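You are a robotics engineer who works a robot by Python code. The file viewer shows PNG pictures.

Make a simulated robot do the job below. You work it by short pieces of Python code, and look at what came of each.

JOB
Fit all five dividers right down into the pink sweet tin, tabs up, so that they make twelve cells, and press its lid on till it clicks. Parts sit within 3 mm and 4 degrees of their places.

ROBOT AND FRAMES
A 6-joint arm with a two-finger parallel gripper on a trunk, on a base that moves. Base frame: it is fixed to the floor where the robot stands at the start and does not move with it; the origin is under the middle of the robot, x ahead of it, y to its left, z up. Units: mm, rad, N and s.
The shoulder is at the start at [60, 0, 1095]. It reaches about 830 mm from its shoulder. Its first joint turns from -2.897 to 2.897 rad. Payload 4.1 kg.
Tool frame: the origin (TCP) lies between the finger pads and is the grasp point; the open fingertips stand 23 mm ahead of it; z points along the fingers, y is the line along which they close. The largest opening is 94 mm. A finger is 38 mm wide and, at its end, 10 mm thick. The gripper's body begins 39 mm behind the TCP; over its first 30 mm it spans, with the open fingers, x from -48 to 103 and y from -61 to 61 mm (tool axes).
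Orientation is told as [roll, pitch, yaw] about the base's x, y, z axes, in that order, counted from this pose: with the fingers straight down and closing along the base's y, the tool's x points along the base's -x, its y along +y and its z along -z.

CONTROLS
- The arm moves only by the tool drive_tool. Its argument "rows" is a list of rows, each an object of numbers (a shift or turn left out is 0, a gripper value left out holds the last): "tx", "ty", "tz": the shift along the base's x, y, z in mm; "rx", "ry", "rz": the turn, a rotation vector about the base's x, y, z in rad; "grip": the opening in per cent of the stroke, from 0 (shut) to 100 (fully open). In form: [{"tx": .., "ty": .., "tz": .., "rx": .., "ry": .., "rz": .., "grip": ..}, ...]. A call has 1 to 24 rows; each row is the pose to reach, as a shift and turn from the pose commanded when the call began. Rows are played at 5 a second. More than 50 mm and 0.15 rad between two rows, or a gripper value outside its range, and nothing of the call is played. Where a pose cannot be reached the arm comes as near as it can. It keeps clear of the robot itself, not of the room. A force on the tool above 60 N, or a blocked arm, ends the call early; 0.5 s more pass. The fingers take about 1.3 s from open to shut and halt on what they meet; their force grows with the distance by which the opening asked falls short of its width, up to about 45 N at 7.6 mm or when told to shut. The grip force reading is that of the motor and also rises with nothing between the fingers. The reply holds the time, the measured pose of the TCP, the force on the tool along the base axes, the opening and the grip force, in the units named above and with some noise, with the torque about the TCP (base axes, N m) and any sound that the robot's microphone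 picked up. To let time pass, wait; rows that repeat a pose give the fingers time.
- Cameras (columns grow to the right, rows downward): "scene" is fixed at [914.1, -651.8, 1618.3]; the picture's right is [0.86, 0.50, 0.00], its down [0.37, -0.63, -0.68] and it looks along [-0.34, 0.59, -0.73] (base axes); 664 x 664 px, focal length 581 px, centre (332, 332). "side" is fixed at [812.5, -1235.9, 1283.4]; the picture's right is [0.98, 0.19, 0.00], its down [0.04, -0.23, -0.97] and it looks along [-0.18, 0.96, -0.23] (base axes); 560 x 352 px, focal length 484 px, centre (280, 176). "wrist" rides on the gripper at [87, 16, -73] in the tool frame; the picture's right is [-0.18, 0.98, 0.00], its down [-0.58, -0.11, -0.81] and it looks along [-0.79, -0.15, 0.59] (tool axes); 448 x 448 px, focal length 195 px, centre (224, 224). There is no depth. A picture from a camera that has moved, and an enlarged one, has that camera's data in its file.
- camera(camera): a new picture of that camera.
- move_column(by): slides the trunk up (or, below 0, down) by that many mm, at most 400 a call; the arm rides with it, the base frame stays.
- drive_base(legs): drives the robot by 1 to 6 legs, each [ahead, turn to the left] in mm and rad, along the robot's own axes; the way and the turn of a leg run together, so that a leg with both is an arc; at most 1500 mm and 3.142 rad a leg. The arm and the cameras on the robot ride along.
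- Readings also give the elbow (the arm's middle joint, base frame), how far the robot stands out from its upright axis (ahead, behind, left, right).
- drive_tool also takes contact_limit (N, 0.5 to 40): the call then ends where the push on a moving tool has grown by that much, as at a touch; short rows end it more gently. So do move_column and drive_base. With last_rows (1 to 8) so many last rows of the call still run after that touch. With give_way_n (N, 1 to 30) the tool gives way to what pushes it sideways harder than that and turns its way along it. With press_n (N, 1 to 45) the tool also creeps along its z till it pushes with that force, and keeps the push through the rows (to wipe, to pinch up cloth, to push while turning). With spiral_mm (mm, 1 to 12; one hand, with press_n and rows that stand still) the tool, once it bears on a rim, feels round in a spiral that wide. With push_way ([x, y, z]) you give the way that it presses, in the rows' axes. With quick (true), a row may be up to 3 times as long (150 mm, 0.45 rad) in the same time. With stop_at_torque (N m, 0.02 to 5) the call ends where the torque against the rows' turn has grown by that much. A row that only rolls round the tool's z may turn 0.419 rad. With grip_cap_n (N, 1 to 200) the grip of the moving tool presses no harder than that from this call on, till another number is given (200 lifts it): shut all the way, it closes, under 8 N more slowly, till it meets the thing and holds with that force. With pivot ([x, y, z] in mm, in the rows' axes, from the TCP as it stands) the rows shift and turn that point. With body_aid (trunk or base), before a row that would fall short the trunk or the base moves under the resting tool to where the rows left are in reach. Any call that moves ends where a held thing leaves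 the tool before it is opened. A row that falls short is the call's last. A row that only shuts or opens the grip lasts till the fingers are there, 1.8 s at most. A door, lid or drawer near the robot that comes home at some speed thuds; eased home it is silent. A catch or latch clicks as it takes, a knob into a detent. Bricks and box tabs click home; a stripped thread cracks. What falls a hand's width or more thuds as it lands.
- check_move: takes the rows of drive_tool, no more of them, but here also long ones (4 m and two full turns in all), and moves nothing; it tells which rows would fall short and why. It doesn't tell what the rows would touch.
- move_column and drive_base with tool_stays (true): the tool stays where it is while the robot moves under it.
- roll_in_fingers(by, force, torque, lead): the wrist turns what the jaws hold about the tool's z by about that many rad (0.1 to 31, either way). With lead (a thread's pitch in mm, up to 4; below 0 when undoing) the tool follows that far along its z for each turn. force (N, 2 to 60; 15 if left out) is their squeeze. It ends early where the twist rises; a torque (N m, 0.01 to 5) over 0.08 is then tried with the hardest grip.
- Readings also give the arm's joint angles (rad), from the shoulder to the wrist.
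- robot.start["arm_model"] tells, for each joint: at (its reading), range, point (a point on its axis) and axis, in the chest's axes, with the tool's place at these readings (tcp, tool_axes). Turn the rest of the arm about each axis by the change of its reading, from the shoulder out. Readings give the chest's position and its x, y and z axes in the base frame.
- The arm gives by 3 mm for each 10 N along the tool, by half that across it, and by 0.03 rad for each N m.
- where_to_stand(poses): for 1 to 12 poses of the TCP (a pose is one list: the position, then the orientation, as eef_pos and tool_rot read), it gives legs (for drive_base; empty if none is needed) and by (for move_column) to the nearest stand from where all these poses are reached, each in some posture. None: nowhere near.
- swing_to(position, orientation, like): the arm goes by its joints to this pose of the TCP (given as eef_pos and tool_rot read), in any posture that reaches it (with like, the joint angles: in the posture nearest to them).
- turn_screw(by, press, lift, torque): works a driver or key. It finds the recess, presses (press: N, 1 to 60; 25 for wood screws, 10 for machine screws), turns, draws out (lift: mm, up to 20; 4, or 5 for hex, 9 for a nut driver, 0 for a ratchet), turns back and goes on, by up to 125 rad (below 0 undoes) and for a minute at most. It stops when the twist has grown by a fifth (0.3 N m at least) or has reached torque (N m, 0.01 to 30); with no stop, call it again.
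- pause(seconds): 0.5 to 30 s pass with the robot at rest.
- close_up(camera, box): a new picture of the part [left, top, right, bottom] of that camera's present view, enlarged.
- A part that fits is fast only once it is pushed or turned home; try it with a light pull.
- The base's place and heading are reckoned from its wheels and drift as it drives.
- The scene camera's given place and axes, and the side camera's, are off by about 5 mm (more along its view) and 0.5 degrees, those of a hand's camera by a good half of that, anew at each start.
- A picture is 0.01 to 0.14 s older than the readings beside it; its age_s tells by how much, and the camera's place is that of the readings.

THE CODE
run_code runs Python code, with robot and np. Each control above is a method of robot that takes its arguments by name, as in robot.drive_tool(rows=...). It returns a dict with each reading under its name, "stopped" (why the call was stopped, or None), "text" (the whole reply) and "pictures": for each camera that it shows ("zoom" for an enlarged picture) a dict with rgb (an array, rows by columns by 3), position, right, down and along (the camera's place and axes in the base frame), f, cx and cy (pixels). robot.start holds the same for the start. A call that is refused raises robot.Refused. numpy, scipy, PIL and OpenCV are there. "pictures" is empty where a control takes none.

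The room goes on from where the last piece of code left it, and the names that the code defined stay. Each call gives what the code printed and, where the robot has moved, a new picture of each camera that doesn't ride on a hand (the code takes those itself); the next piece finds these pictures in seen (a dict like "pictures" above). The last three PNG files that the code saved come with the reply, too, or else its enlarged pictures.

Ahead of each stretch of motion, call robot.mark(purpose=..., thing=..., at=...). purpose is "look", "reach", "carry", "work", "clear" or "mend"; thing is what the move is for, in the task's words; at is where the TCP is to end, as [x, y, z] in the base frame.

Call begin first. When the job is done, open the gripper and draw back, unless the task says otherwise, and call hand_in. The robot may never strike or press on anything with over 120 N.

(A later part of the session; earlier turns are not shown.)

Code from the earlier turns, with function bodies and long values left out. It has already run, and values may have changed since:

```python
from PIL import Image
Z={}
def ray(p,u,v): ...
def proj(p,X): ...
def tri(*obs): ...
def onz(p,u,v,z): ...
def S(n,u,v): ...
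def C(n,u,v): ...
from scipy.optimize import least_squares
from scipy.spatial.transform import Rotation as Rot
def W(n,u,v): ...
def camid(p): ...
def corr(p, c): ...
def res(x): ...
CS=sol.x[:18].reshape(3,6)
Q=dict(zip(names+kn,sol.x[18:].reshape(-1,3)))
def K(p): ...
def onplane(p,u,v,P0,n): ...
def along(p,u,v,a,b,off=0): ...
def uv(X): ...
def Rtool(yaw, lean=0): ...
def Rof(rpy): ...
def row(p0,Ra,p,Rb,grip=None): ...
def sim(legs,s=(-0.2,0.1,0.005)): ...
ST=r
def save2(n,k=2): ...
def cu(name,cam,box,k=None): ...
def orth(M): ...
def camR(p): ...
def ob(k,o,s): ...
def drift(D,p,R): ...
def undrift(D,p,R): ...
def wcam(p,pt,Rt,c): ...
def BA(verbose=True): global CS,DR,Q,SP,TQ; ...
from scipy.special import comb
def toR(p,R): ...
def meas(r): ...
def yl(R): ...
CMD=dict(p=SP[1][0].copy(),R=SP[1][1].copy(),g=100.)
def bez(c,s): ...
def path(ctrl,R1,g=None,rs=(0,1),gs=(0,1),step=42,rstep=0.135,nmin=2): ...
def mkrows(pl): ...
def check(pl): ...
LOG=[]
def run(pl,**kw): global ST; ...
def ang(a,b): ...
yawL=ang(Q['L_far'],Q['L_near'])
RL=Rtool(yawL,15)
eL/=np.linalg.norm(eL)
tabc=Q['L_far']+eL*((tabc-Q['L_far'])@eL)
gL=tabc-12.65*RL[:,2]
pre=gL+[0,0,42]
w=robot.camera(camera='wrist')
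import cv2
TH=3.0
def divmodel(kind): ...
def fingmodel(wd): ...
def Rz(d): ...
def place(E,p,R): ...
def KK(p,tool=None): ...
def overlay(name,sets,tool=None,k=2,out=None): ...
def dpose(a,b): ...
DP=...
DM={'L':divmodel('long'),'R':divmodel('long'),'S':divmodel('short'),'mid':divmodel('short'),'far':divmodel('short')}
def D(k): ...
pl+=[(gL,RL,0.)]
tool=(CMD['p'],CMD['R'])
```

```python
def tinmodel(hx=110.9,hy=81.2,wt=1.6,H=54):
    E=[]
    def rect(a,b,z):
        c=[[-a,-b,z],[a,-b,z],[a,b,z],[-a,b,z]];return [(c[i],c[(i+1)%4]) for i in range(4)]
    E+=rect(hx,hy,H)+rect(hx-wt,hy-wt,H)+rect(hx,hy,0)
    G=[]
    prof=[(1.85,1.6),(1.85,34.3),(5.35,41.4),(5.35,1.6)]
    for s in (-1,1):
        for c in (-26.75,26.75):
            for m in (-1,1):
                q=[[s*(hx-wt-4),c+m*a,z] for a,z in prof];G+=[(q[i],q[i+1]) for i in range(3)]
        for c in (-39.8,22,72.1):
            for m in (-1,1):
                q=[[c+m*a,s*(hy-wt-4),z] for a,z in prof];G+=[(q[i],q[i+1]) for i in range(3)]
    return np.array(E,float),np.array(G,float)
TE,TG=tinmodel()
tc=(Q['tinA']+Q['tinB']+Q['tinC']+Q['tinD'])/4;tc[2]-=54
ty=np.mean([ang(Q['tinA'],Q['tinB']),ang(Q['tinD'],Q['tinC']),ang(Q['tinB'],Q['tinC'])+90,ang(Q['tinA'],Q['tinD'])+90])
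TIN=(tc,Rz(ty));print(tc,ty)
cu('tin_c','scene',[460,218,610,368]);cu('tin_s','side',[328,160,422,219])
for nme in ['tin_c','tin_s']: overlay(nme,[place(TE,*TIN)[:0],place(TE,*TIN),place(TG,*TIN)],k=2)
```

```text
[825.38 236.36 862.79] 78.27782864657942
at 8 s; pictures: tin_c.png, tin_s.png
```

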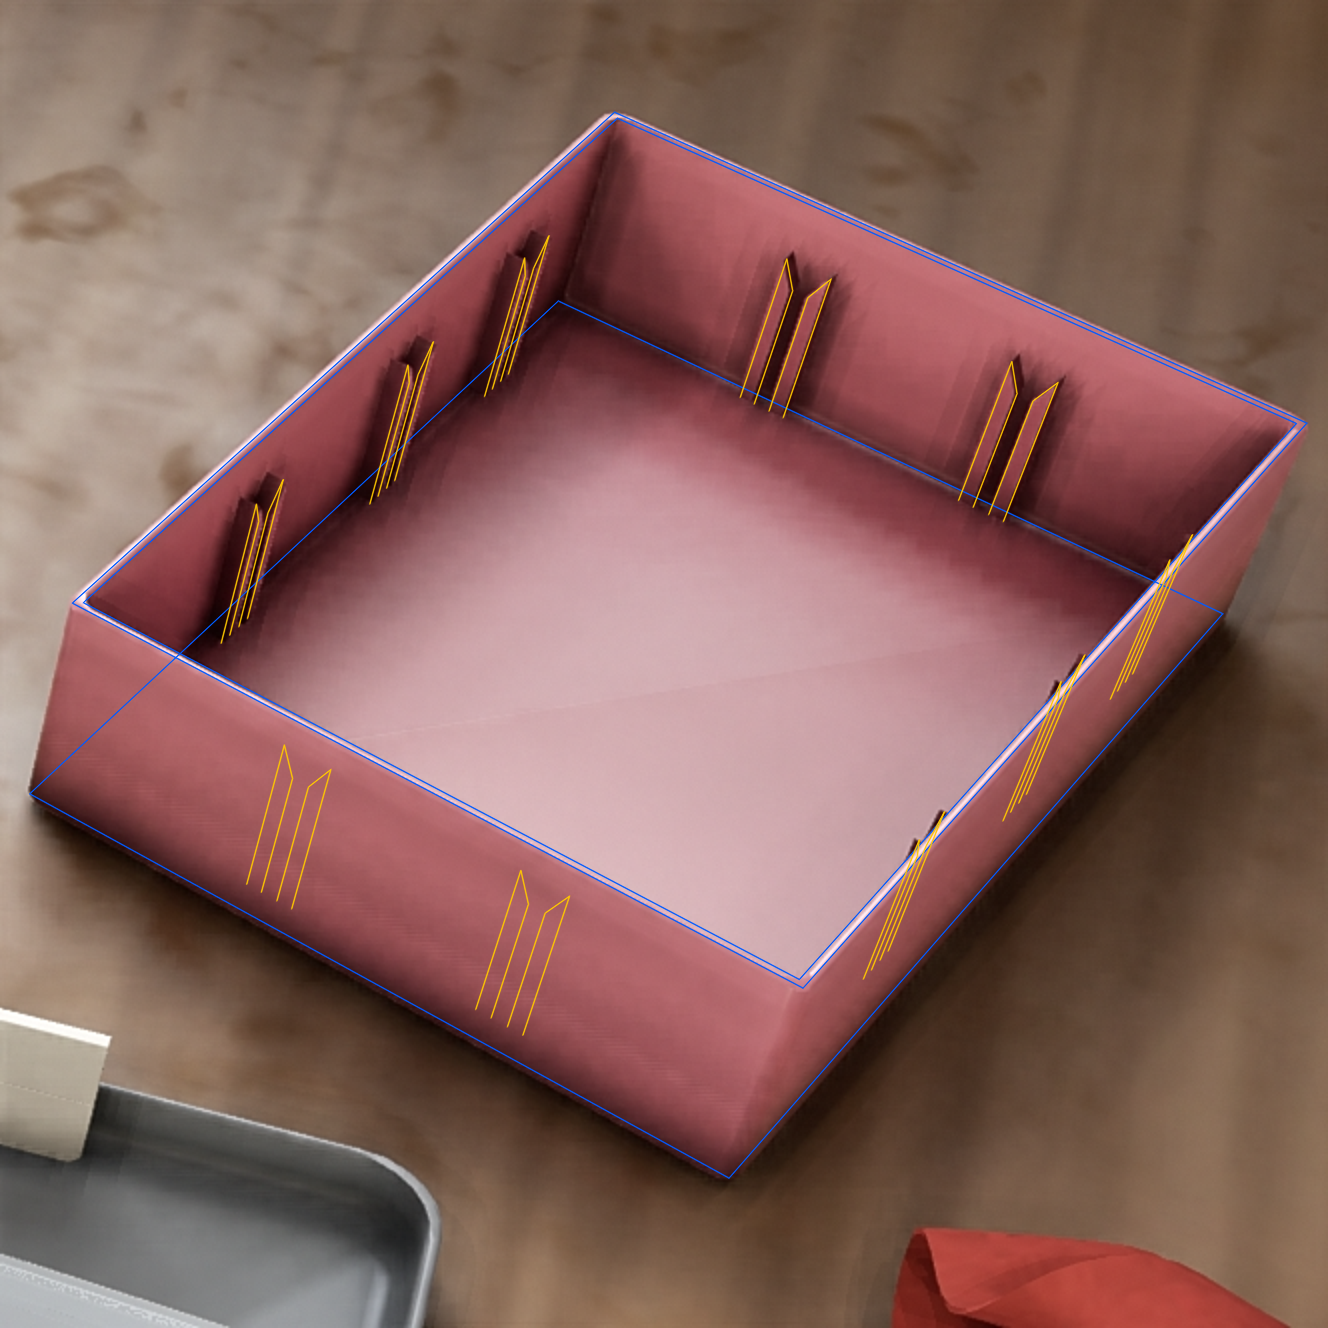

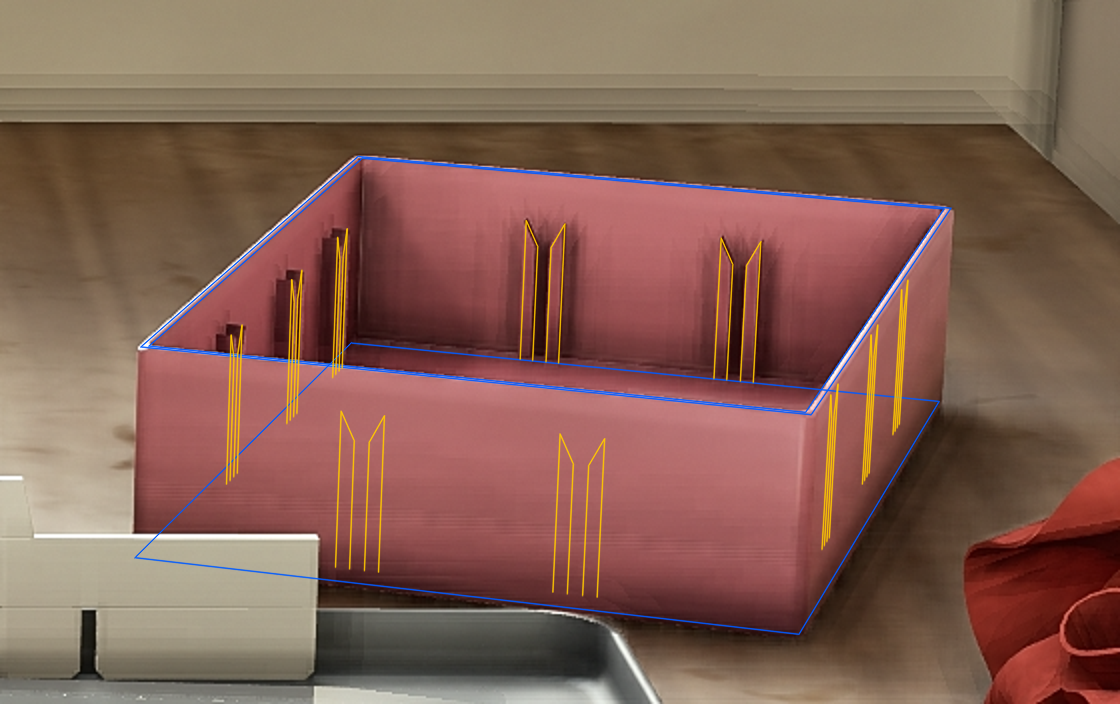

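```python
from scipy.ndimage import map_coordinates, gaussian_filter
def ridge_obs(name,segs,tool=None,half=2.0,n=14,mode='ridge'):
    p=Z[name];q=KK(p,tool);g=gaussian_filter(p['rgb'][:,:,1].astype(float),0.7);out=[]
    for j,(a,b) in enumerate(segs):
        for s in np.linspace(.08,.92,n):
            X=a+(b-a)*s;u=proj(q,X);d=proj(q,X+(b-a)*.01)-u;d/=np.linalg.norm(d);nn=np.array([-d[1],d[0]])
            sc_=q['f']/((X-q['position'])@q['along']);tt=np.arange(-half*sc_,half*sc_,.1)
            if not(8<u[0]<g.shape[1]-8 and 8<u[1]<g.shape[0]-8): continue
            pr=np.mean([map_coordinates(g,[u[1]+tt*nn[1]+k*d[1]-.5,u[0]+tt*nn[0]+k*d[0]-.5],order=1) for k in range(-4,5)],0)
            i=pr.argmax()
            if i<3 or i>len(tt)-4 or pr[i]-max(pr[0],pr[-1])<12: continue
            w_=np.clip(pr-(pr[i]+max(pr[0],pr[-1]))/2,0,None);t0=(w_*tt).sum()/w_.sum()
            out.append((q,j,s,u+t0*nn,nn,sc_))
    return out
def rimsegs(x):
    c=np.array([[-x[3],-x[4],0],[x[3],-x[4],0],[x[3],x[4],0],[-x[3],x[4],0]])@Rz(x[2]).T+[x[0],x[1],x[5]]
    return [(c[i],c[(i+1)%4]) for i in range(4)]
def fittin(nms,x0,free=(0,1,2,3,4,5)):
    x0=np.array(x0,float);free=list(free)
    O=sum([ridge_obs(nm,rimsegs(x0),tl) for nm,tl in nms],[])
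    def f(y):
        x=x0.copy();x[free]=y;sg=rimsegs(x)
        return np.array([(proj(q,sg[j][0]+(sg[j][1]-sg[j][0])*s)-u)@nn/k for q,j,s,u,nn,k in O])
    s=least_squares(f,x0[free],loss='soft_l1',f_scale=.15);x=x0.copy();x[free]=s.x
    print('tin',x,'n',len(O),np.bincount([o[1] for o in O]),'rms',np.sqrt(np.mean(s.fun**2)).round(2));return x
TX=fittin([('tin_c',None),('tin_s',None)],[tc[0],tc[1],ty,110.3,80.6,916.8])
TX=fittin([('tin_c',None),('tin_s',None)],TX)
def hold(k): 
    p,R=DP[k];return CMD['R'].T@(p-CMD['p']),CMD['R'].T@R
HELD=hold('L');print(HELD)
def toolfor(p,R):
    Rt=R@HELD[1].T;return p-Rt@HELD[0],Rt
def slot(x,y,z,yaw=0): return np.array([TX[0],TX[1],z])+Rz(TX[2])@[x,y,0],Rz(TX[2]+yaw)
pT,RT=toolfor(*slot(0,-26.75,925));print(pT,yl(RT))
up=path([gL+[0,0,58]],RL,step=22)
print(check(up+[(pT,Rtool(0,15),None),(pT,RT,None),(pT-[0,0,61],RT,None)][:0]))
robot.mark(purpose='carry',thing='long divider',at=(pT-[0,0,60]).tolist())
run(up)
pl=path([CMD['p']+[0,0,60],[640,0,1020],pT+[-25,-40,45],pT],RT,step=44,rstep=.148,rs=(0,1))
print(len(pl),check(pl))
```

```text
tin [824.91 236.96  78.33 110.73  80.99 916.64] n 99 [28 24 28 19] rms 0.07
tin [824.91 236.96  78.33 110.73  80.99 916.64] n 99 [28 24 28 19] rms 0.07
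(array([ 0.61,  0.  , 50.33]), array([[-0.97, -0.  , -0.26],
       [-0.  ,  1.  ,  0.  ],
       [ 0.26, -0.  , -0.97]]))
[848.59 219.37 973.77] [78.33 15.    0.  ]
every row is in reach
rows 4 stopped None | t 9.5 meas [ 581.97 -322.8   972.4 ] [-79.99  14.84   0.11] meas-cmd [-0.75  1.73  0.18] [ 0.25 -0.16  0.11] F [0.4, 0.0, -0.4] T [-0.01, -0.02, 0.0] w 2.4 45.0 q [0.855, 0.457, 0.0, 1.911, -0.302, 0.593, 0.941] trunk [-525.0, 65.0]
["joints allow a turn about the tool's z of: [2.094, -3.84]"]
21 every row is in reach
at 10 s; pictures: scene, side
```

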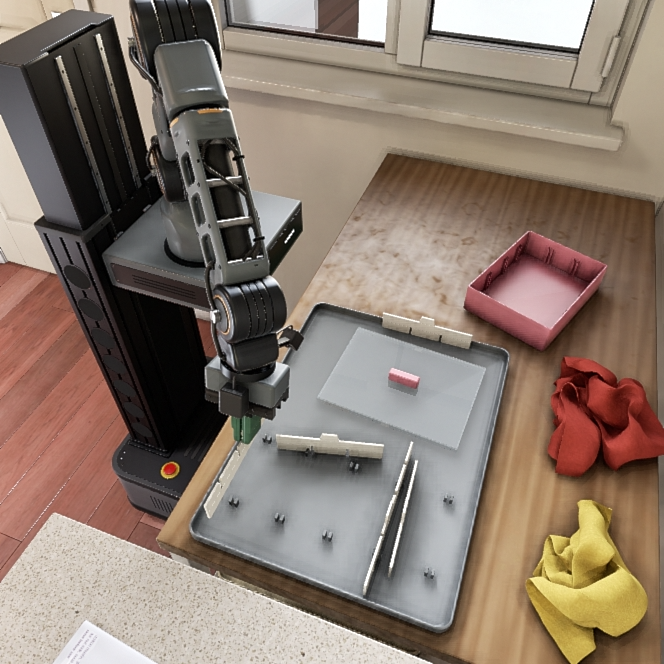

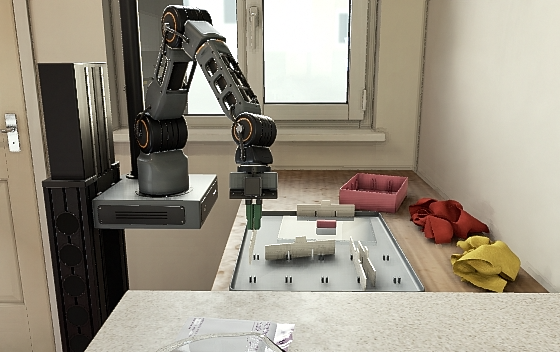

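```python
run(pl)
def heldpose(): return CMD['p']+CMD['R']@HELD[0],CMD['R']@HELD[1]
TE,TG=tinmodel(111.5,81.8,1.6)
def tinpose(): return np.array([TX[0],TX[1],TX[5]-54]),Rz(TX[2])
def look(k,extra=[]):
    cu('ic','scene',[470,215,610,355]);cu('is','side',[328,152,422,211]);cu('iw','wrist',[20,0,428,300])
    tool=(CMD['p'],CMD['R'])
    for nme in ['ic','is','iw']: overlay(nme,[place(DM[k],*heldpose()),place(TE,*tinpose()),place(TG,*tinpose())]+extra,tool,k=2)
look('L')
```

```text
rows 21 stopped None | t 14.3 meas [846.5  219.28 973.7 ] [78.53 14.84 -0.17] meas-cmd [-2.09 -0.09 -0.07] [ 0.21 -0.16 -0.17] F [-0.1, -0.3, -0.9] T [0.0, 0.01, 0.01] w 2.4 45.4 q [-0.126, 1.065, 0.0, 0.824, 0.251, 1.141, -1.175] trunk [-525.0, 65.0]
["joints allow a turn about the tool's z of: [4.189, -1.745]"]
at 14 s; pictures: scene, side, ic.png, is.png, iw.png
```

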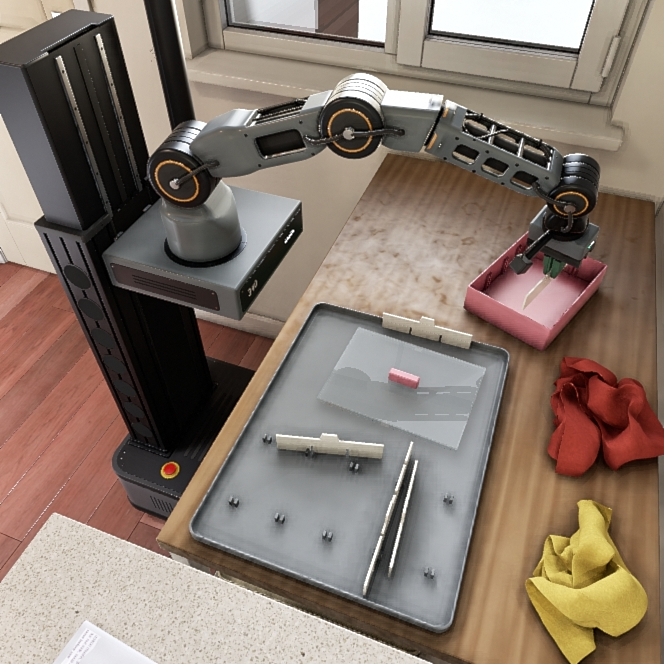

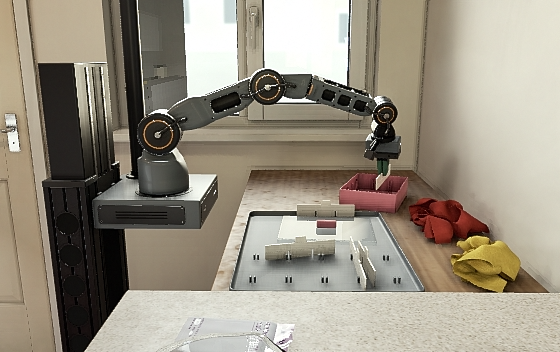

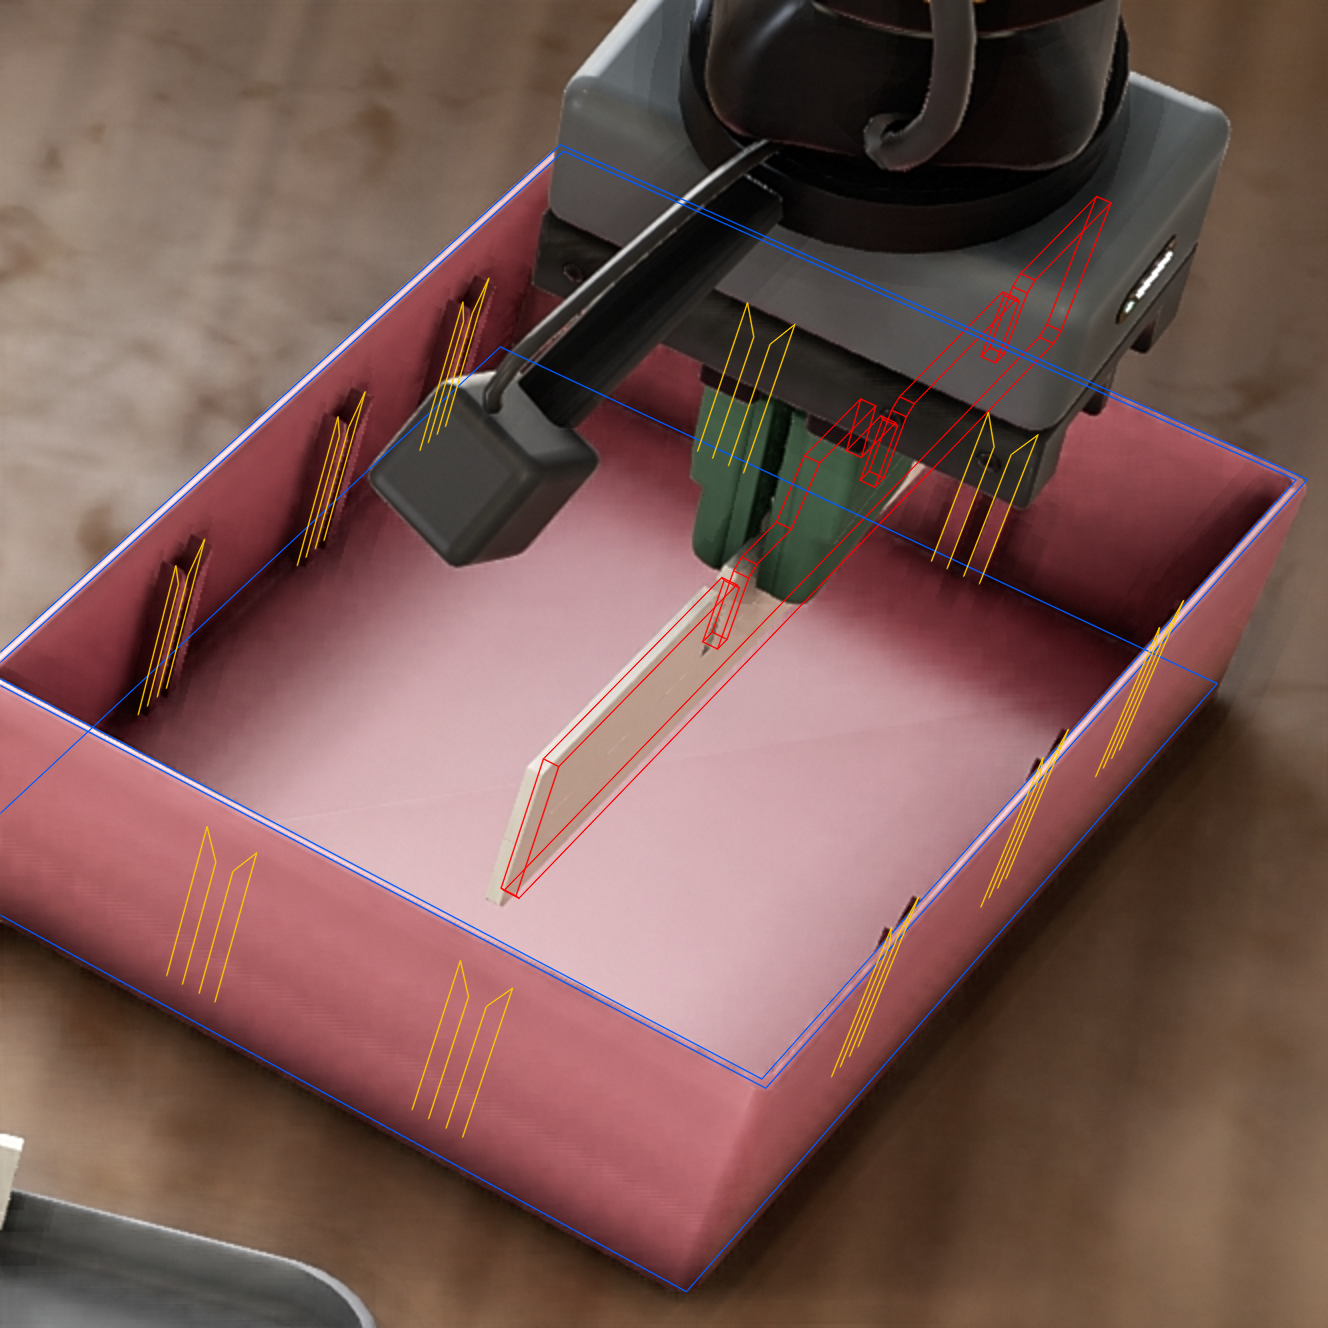

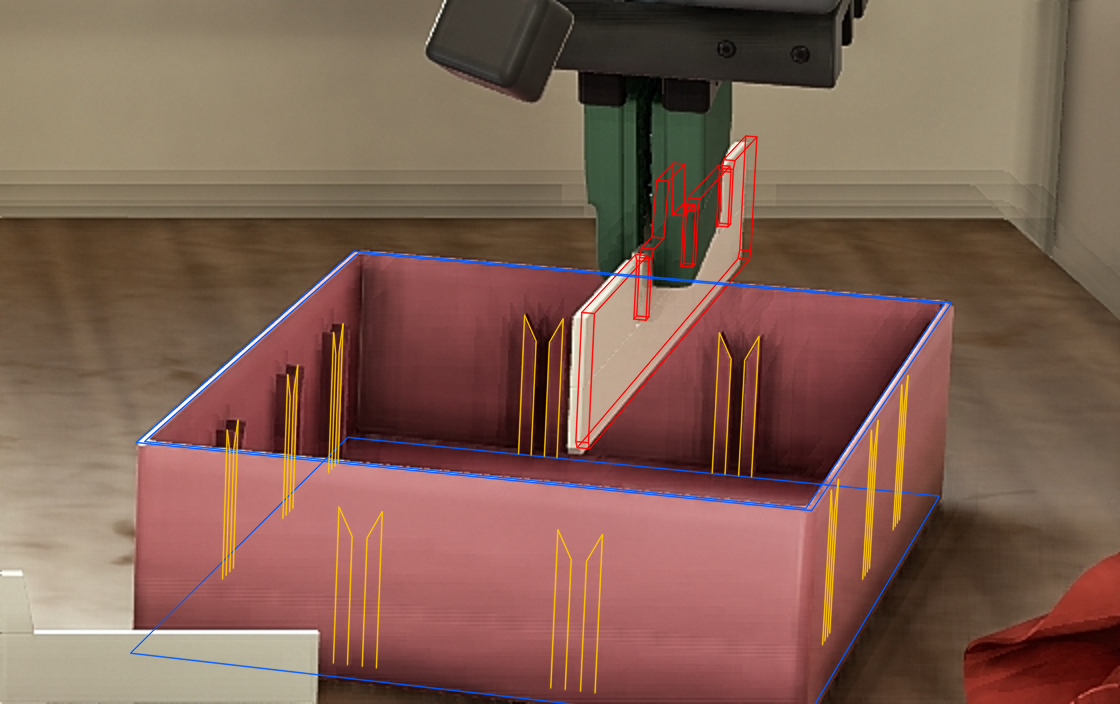

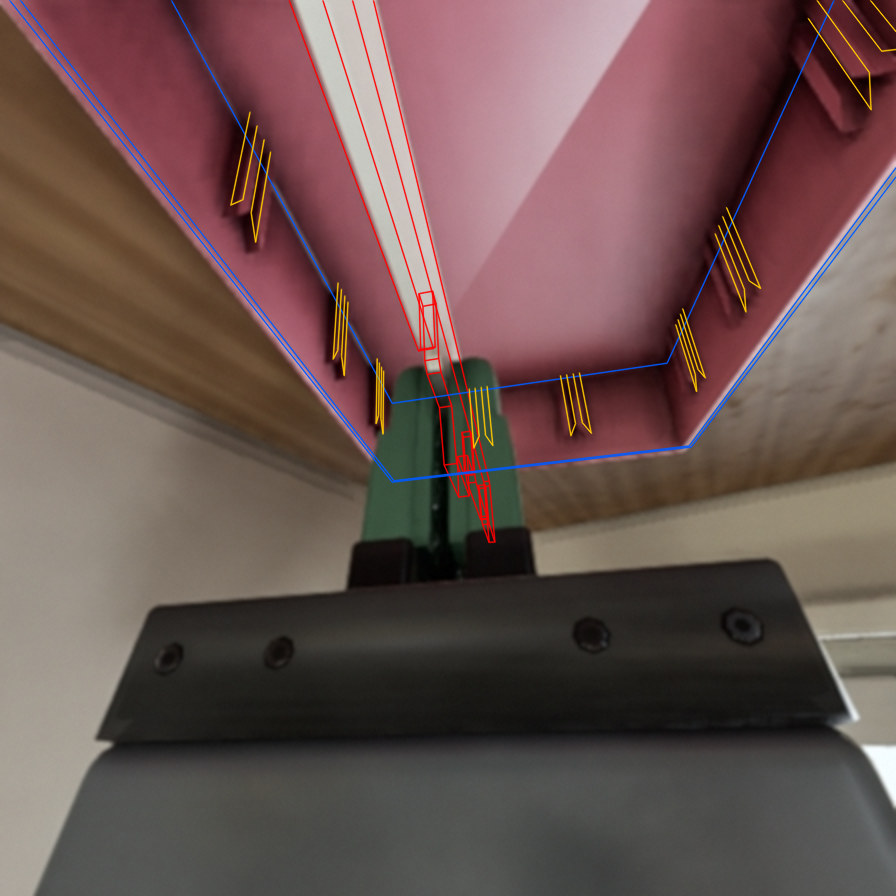

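```python
def dmask(q,E,shape,k=4):
    m=np.zeros((shape[0]*k,shape[1]*k),np.uint8);n=len(E)//3
    A=E[:n,0];B=E[n:2*n,0]
    def fp(P_): cv2.fillPoly(m,[np.round((proj(q,P_)*k-.5)*16).astype(np.int32)],1,8,4)
    fp(A);fp(B)
    for i in range(n): fp(np.array([A[i],A[(i+1)%n],B[(i+1)%n],B[i]]))
    return m
def cream(c):
    c=np.asarray(c,float);return (c[...,1]>105)&(c[...,1]-c[...,2]>-1)&(c[...,0]-c[...,1]>-9)&(c[...,0]-c[...,1]<0.19*c[...,0])&(c[...,1]-c[...,2]<0.16*c[...,1])
def sil_obs(name,M,pose,half,tool=None,chk=cream):
    p=Z[name];q=KK(p,tool);E=place(M,*pose);im=gaussian_filter(p['rgb'].astype(float),(.6,.6,0));m=dmask(q,E,im.shape);out=[]
    def at(u): return np.stack([map_coordinates(im[:,:,c],[u[...,1]-.5,u[...,0]-.5],order=1,mode='nearest') for c in range(3)],-1)
    for (a,b),(la,lb) in zip(E,M):
        ua,ub=proj(q,a),proj(q,b);L=np.linalg.norm(ub-ua)
        if L<5: continue
        d=(ub-ua)/L;nn0=np.array([-d[1],d[0]]);N=max(1,int(L/7))
        for s in (np.arange(N)+.5)/N:
            X=a+(b-a)*s;u=proj(q,X)
            if not(10<u[0]<im.shape[1]-10 and 10<u[1]<im.shape[0]-10): continue
            ins=lambda w:m[int(w[1]*4),int(w[0]*4)]
            if ins(u+nn0*.6)==ins(u-nn0*.6): continue
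            nn=nn0 if ins(u-nn0*.6) else -nn0
            k=q['f']/((X-q['position'])@q['along'])
            if any(ins(u+nn*w) for w in (2,4,6)): continue
            tt=np.arange(-half*k-3,half*k+3,.25)
            pr=np.mean([at(u+tt[:,None]*nn+j*d) for j in (-1.5,-.5,.5,1.5)],0)
            g=np.linalg.norm(np.gradient(pr,axis=0),axis=1)*4
            ok=chk(np.roll(pr,9,0))&~chk(np.roll(pr,-11,0));ok[:12]=0;ok[-12:]=0
            ok&=(g>=np.roll(g,1))&(g>=np.roll(g,-1))&(g>5)
            if not ok.any(): continue
            i=np.argmax(g*ok);w_=np.clip(g[i-6:i+7]-g[i]*.6,0,None);t0=(w_*tt[i-6:i+7]).sum()/w_.sum()
            out.append((q,la+(lb-la)*s,u+t0*nn,nn,k,name))
    return out
def fitdiv(nms,M,pose,halfs=(3.5,1.5,.8),sig=(.3,1.,1.),chk=cream):
    p0,Ra=pose;x=np.zeros(7)
    def ps(x): return p0+Ra@x[:3],Ra@Rot.from_rotvec(np.radians(x[3:6])).as_matrix()
    for h in halfs:
        O=sum([sil_obs(nm,M,ps(x),h,None,chk) for nm in nms],[])
        def f(x):
            p,R=ps(x)
            return np.r_[[((proj(q,p+R@l)-u)@nn/k+x[6])/.15 for q,l,u,nn,k,_ in O],x[:3]/5,x[3:6]/sig,x[6]/.2]
        s=least_squares(f,x,loss='soft_l1');x=s.x
    J=s.jac;sd=np.sqrt(np.diag(np.linalg.inv(J.T@J)))
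    print('div shift(local)',x[:3],'rot',x[3:6],'grow',x[6].round(2),'sd',sd[:6],'n',[sum(o[5]==nm for o in O) for nm in nms],'med',np.median(np.abs(s.fun[:len(O)])*.15).round(2))
    return ps(x)
def intin(pose):
    p,R=pose;Rt=Rz(TX[2]);return Rt.T@(p-[TX[0],TX[1],0]),Rot.from_matrix(Rt.T@R).as_euler('ZYX',degrees=True)
fp=fitdiv(['ic','is'],DM['L'],heldpose());print(intin(fp),fp[0]-heldpose()[0])
for nme in ['ic','is']: overlay(nme,[place(DM['L'],*fp)],k=2)
def fitwrist(name,x0=None,tool=None):
    tool=tool or (CMD['p'],CMD['R']);x=np.zeros(6);sg=rimsegs(TX)
    def tl(x): return tool[0]+x[:3],Rot.from_rotvec(np.radians(x[3:])).as_matrix()@tool[1]
    for h in (4,1.5):
        q=KK(Z[name],tl(x));sg2=[]
        for a,b in sg:
            ss=np.linspace(0,1,100);X=a+np.outer(ss,b-a);dz=(X-q['position'])@q['along'];u=proj(q,X);ok=(dz>20)&(u>5).all(1)&(u<443).all(1)
            if ok.sum()>5: sg2.append((X[ok][0],X[ok][-1]))
        O=ridge_obs(name,sg2,tl(x),half=h,n=25)
        def f(x):
            q=KK(Z[name],tl(x));return np.r_[[(proj(q,sg2[j][0]+(sg2[j][1]-sg2[j][0])*s)-u)@nn/k/.15 for _,j,s,u,nn,k in O],x[:3]/3,x[3:]/.3]
        s=least_squares(f,x,loss='soft_l1');x=s.x
    print('wrist fit shift',x[:3],'rot',x[3:],'n',np.bincount([o[1] for o in O]),'med',np.median(np.abs(s.fun[:len(O)])*.15).round(2));return tl(x)
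tw=fitwrist('iw');print(intin((tw[0]+tw[1]@HELD[0],tw[1]@HELD[1])))
overlay('iw',[place(DM['L'],tw[0]+tw[1]@HELD[0],tw[1]@HELD[1]),place(TE,*tinpose()),place(TG,*tinpose())],tw)
```

```text
div shift(local) [-3.49  1.58 -0.85] rot [-0.18  0.13  0.18] grow 0.01 sd [0.23 0.08 0.1  0.17 0.05 0.03] n [63, 43] med 0.03
(array([ -3.49, -25.17, 924.15]), array([ 0.18,  0.13, -0.18])) [-2.25 -3.09 -0.85]
wrist fit shift [-1.16  0.24  0.06] rot [ 0.16 -0.    0.16] n [22  0 24] med 0.06
(array([  0.13, -25.51, 925.09]), array([ 0.16, -0.16,  0.03]))
at 14 s; pictures: ic.png, is.png, iw.png
```

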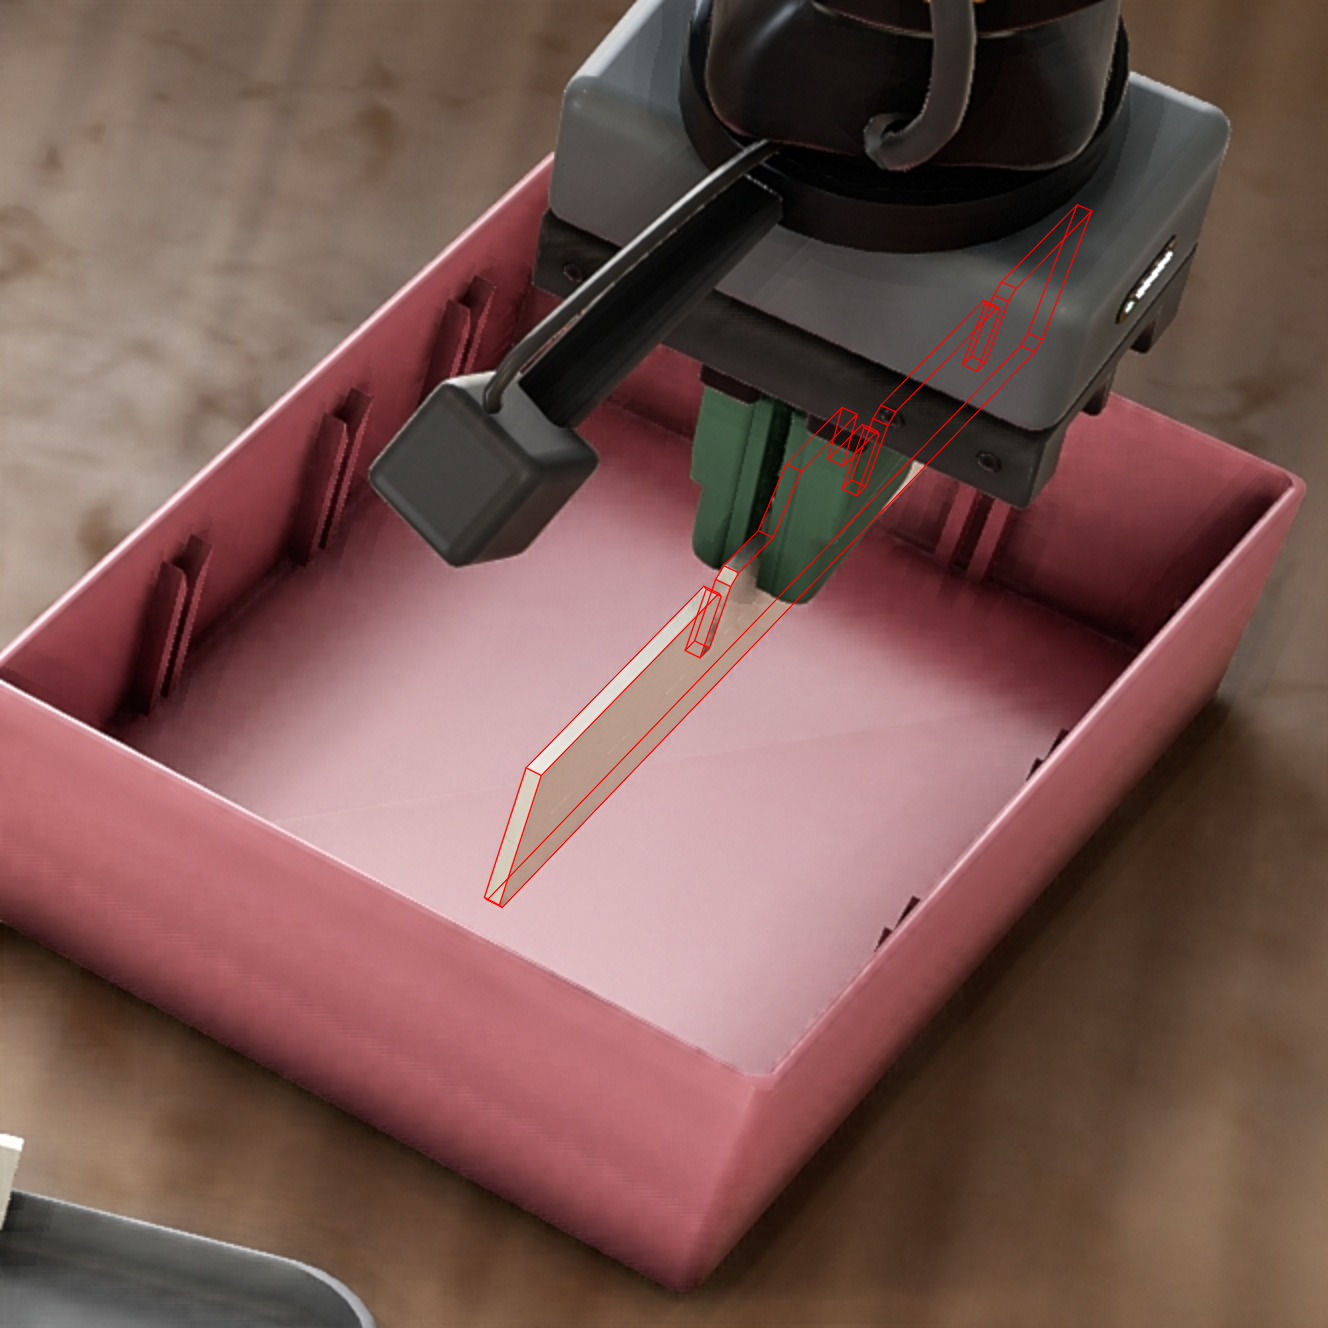

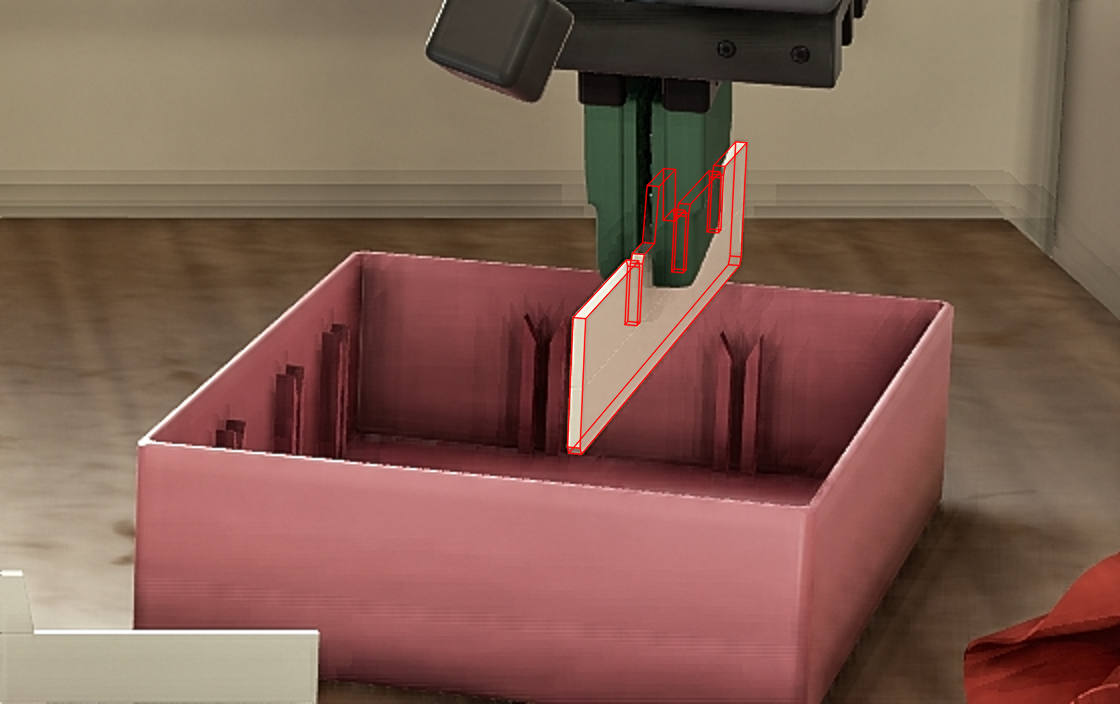

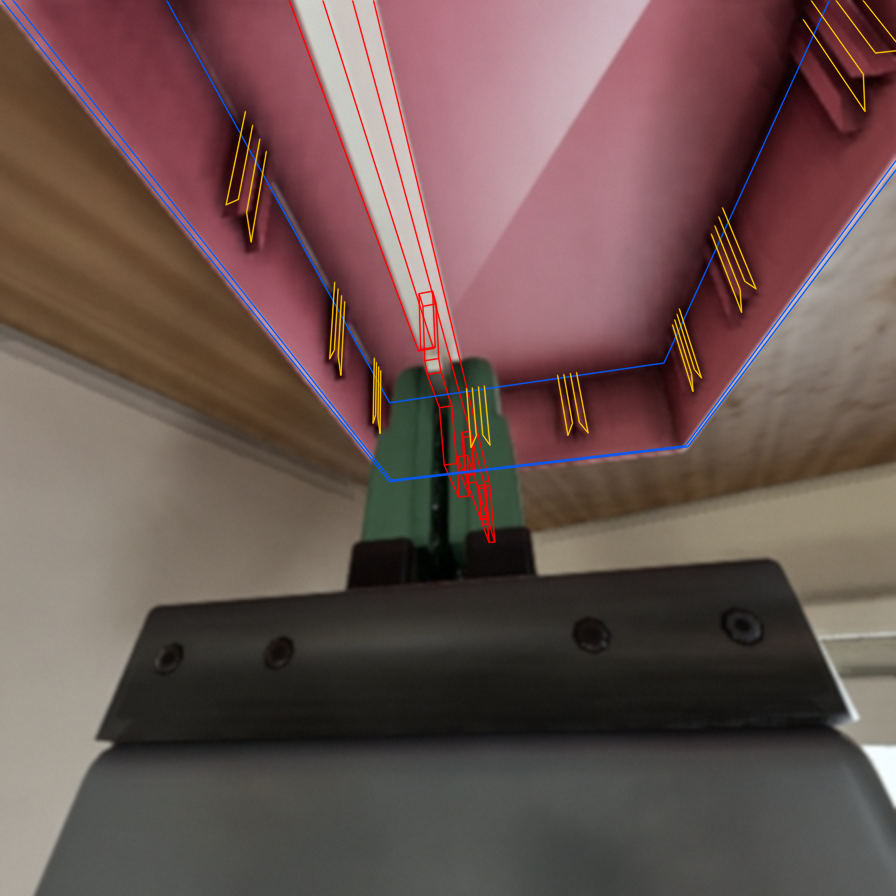

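```python
def rehold(fp):
    global HELD
    HELD=(CMD['R'].T@(fp[0]-CMD['p']),CMD['R'].T@fp[1])
rehold(fp)
def down_rows(x,y,zs,yaw=0):
    return [(*toolfor(*slot(x,y,z,yaw)),None) for z in zs]
pl=down_rows(0,-26.75,[921,916,906,896,886,876,868,864.5,862.8])
print(check(pl))
robot.mark(purpose='carry',thing='long divider',at=pl[-1][0].tolist())
run(pl,contact_limit=10)
look('L')
fp=fitdiv(['ic','is'],DM['L'],heldpose());print(intin(fp))
```

```text
every row is in reach
rows 9 stopped None | t 17.2 meas [848.3  222.88 914.  ] [78.22 14.9  -0.06] meas-cmd [-2.65  0.56  1.6 ] [ 0.07 -0.23 -0.24] F [-0.8, 0.8, 4.1] T [-0.09, 0.04, 0.0] w 2.4 45.4 q [-0.129, 1.169, 0.0, 0.805, 0.264, 1.056, -1.19] trunk [-525.0, 65.0]
["joints allow a turn about the tool's z of: [4.189, -1.745]"]
div shift(local) [-5.37  2.16 -4.71] rot [-0.   -0.16 -0.09] grow 0.0 sd [6.07 1.8  5.43 0.3  0.96 0.36] n [13, 0] med 0.02
(array([ -5.37, -24.59, 858.09]), array([-0.09, -0.16, -0.  ]))
at 17 s; pictures: scene, side, ic.png, is.png, iw.png
```

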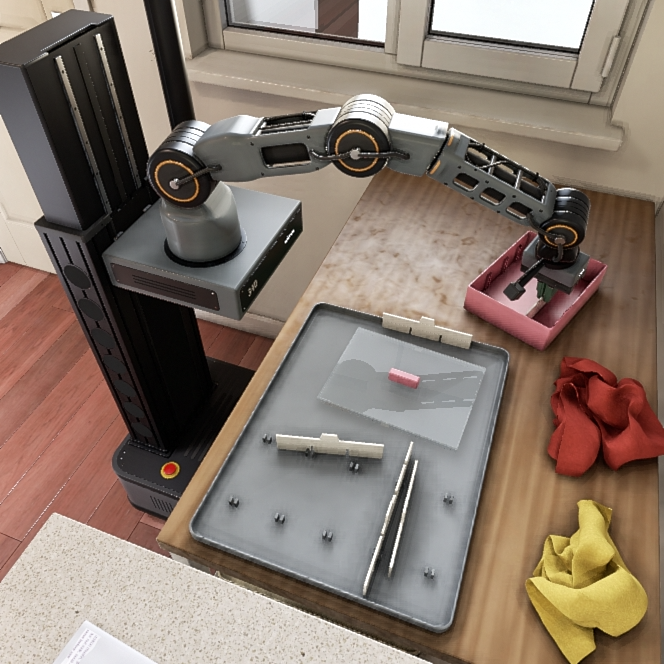

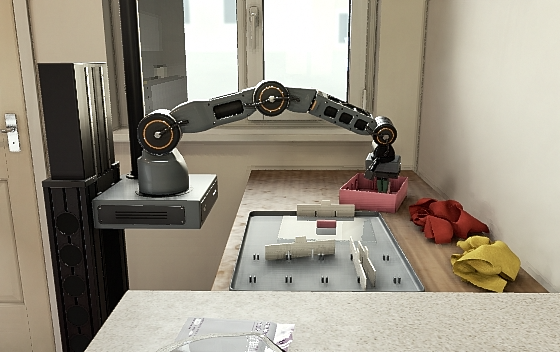

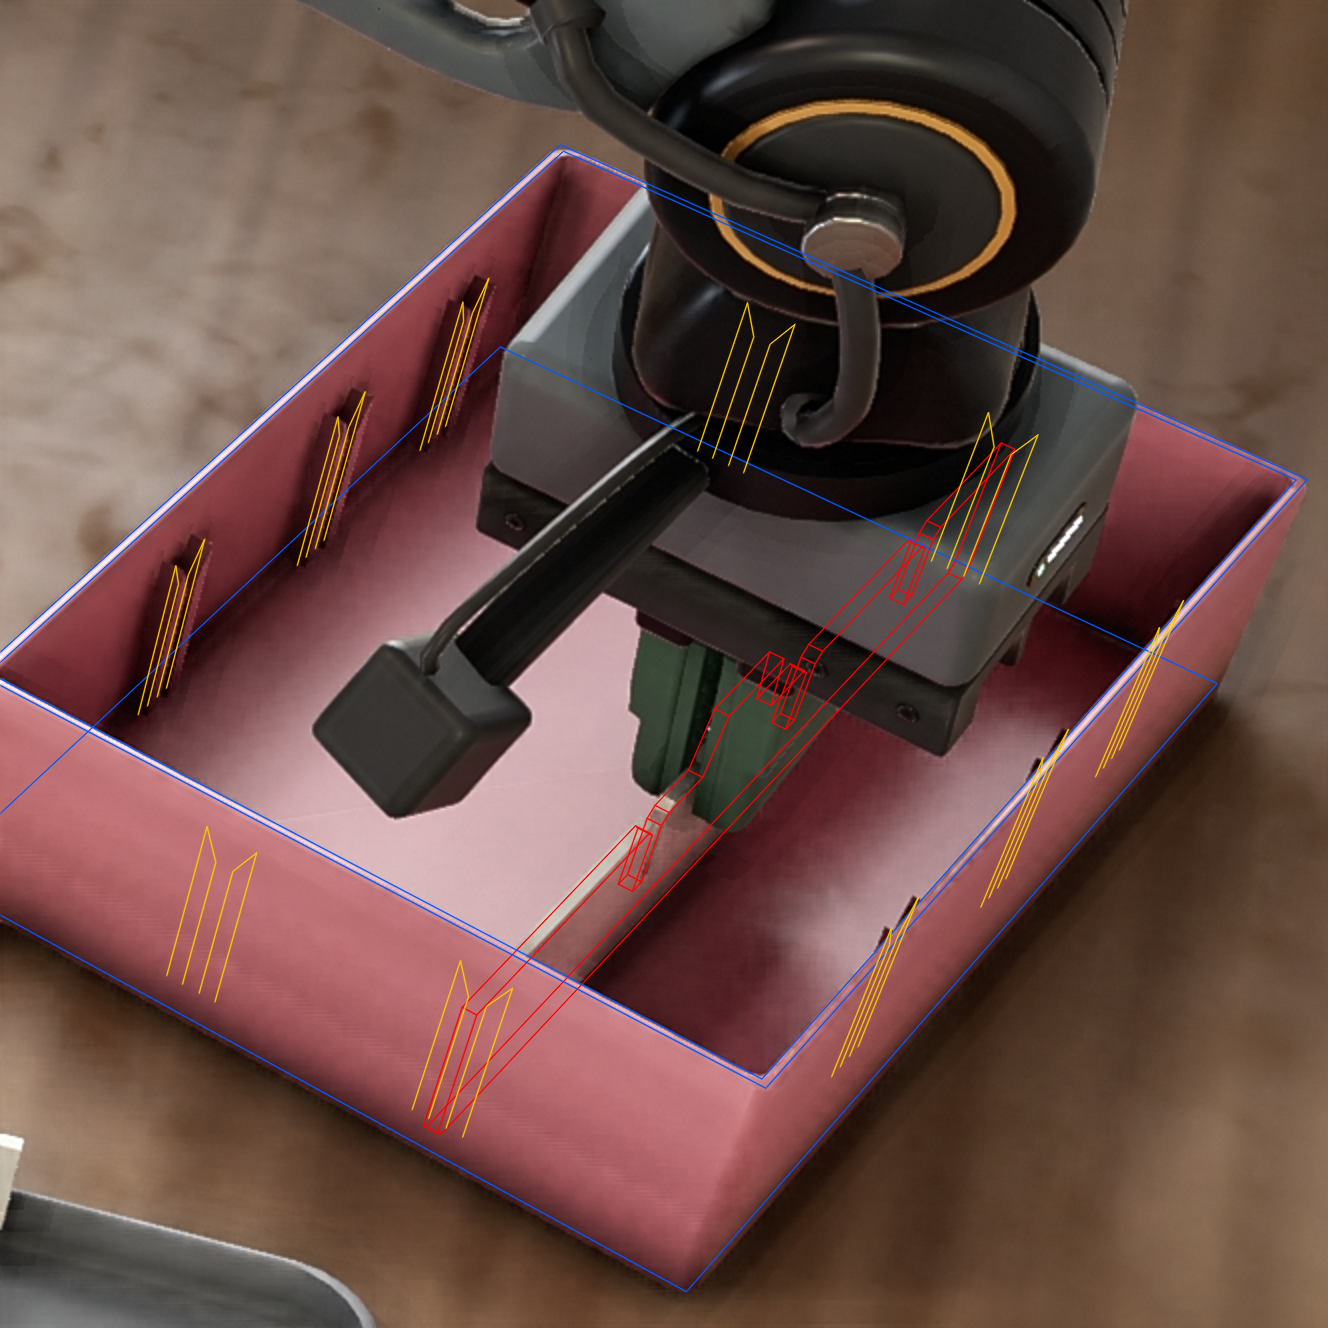

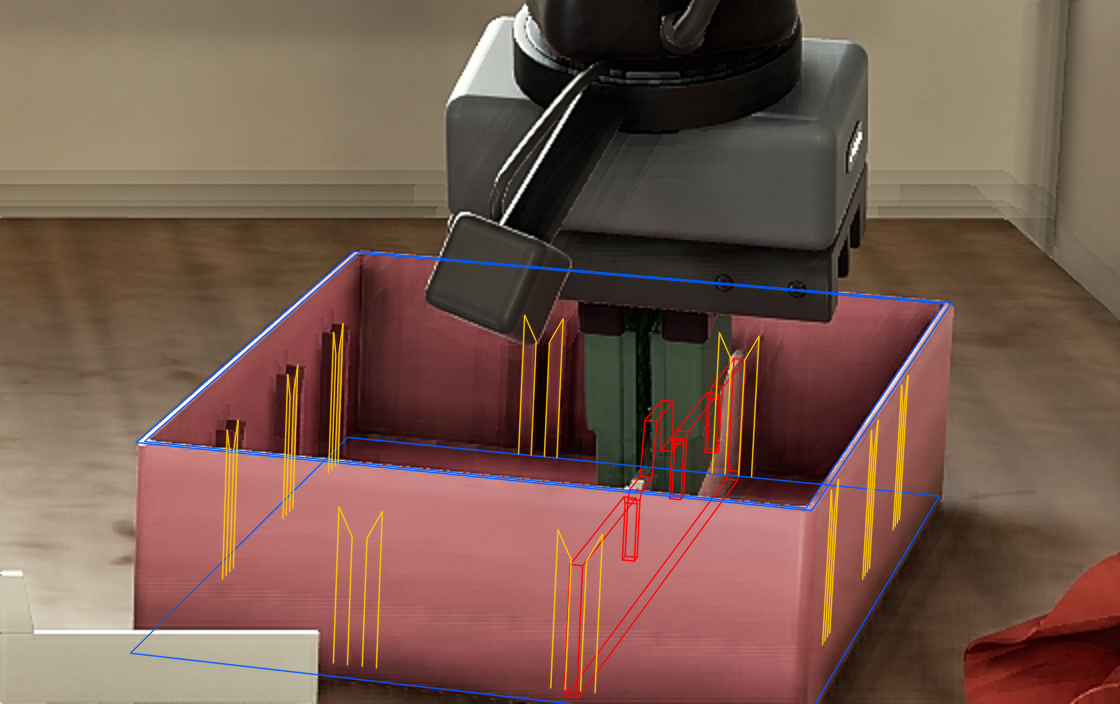

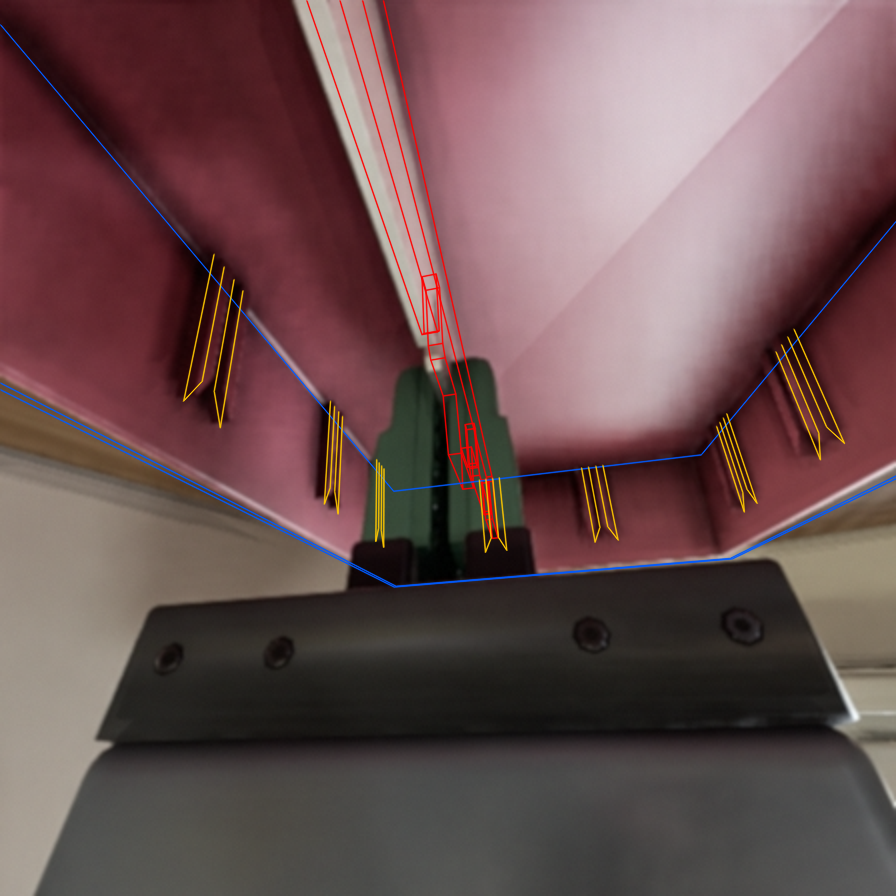

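```python
def ex(k): return DP[k][1][:,0]
yawR=ang(Q['R_near'],Q['R_far']);RR=Rtool(yawR,0)
gR=DP['R'][0]+ex('R')*(-9.1-5);gR[2]=918.0
preR=gR+[0,0,32]
for s in (-19,0,19):
    X=gR+ex('R')*s;print('R-S centre distance',(X-DP['S'][0])@DP['S'][1][:,1])
robot.mark(purpose='clear',thing='long divider',at=(CMD['p']+[0,0,45]).tolist())
p0=CMD['p'].copy()
run([(p0,CMD['R'],15.)]+[(p0+[0,0,z],CMD['R'],15.) for z in (6,22,42)])
pl=path([CMD['p']+[-15,-15,60],[750,-50,1030],preR+[-10,10,70],preR],RR,step=44)
pl=[(p,R,(7. if i>3 else 15.)) for i,(p,R,g) in enumerate(pl)]
print(len(pl),check(pl), min(p[2] for p,_,_ in pl))
robot.mark(purpose='reach',thing='long divider',at=gR.tolist())
run(pl)
def lookpick(keys,wd,cbox,sbox,wbox=[165,70,295,230]):
    cu('pw','wrist',wbox);cu('ps','side',sbox);cu('pc','scene',cbox)
    tool=(CMD['p'],CMD['R'])
    for nme in ['pw','ps','pc']: overlay(nme,[D(keys[0]),place(fingmodel(wd),*tool)]+[D(k) for k in keys[1:]],tool,k=2)
lookpick(['R','S'],ST['gripper_width'],[340,440,470,570],[320,215,414,274],[130,0,330,220])
```

```text
R-S centre distance -20.499092902963913
R-S centre distance -19.476951503750513
R-S centre distance -18.454810104537113
rows 4 stopped None | t 19.7 meas [850.3  222.28 953.2 ] [78.22 14.9  -0.06] meas-cmd [-0.65 -0.03 -1.2 ] [ 0.07 -0.23 -0.24] F [-0.1, -0.4, -0.9] T [0.02, -0.02, -0.02] w 14.3 0.1 q [-0.127, 1.11, 0.0, 0.798, 0.255, 1.121, -1.173] trunk [-525.0, 65.0]
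["joints allow a turn about the tool's z of: [4.189, -1.745]"]
16 every row is in reach 950.0
rows 16 stopped None | t 23.4 meas [ 793.26 -314.2   952.2 ] [99.72  0.23  0.29] meas-cmd [0.3  1.08 2.2 ] [-0.06  0.23  0.29] F [0.5, 0.2, -0.2] T [0.03, -0.05, -0.01] w 6.5 0.0 q [0.679, 1.157, 0.0, 0.695, -0.002, 1.293, -2.257] trunk [-525.0, 65.0]
["joints allow a turn about the tool's z of: [5.236, -0.698]"]
at 23 s; pictures: scene, side, pw.png, ps.png, pc.png
```

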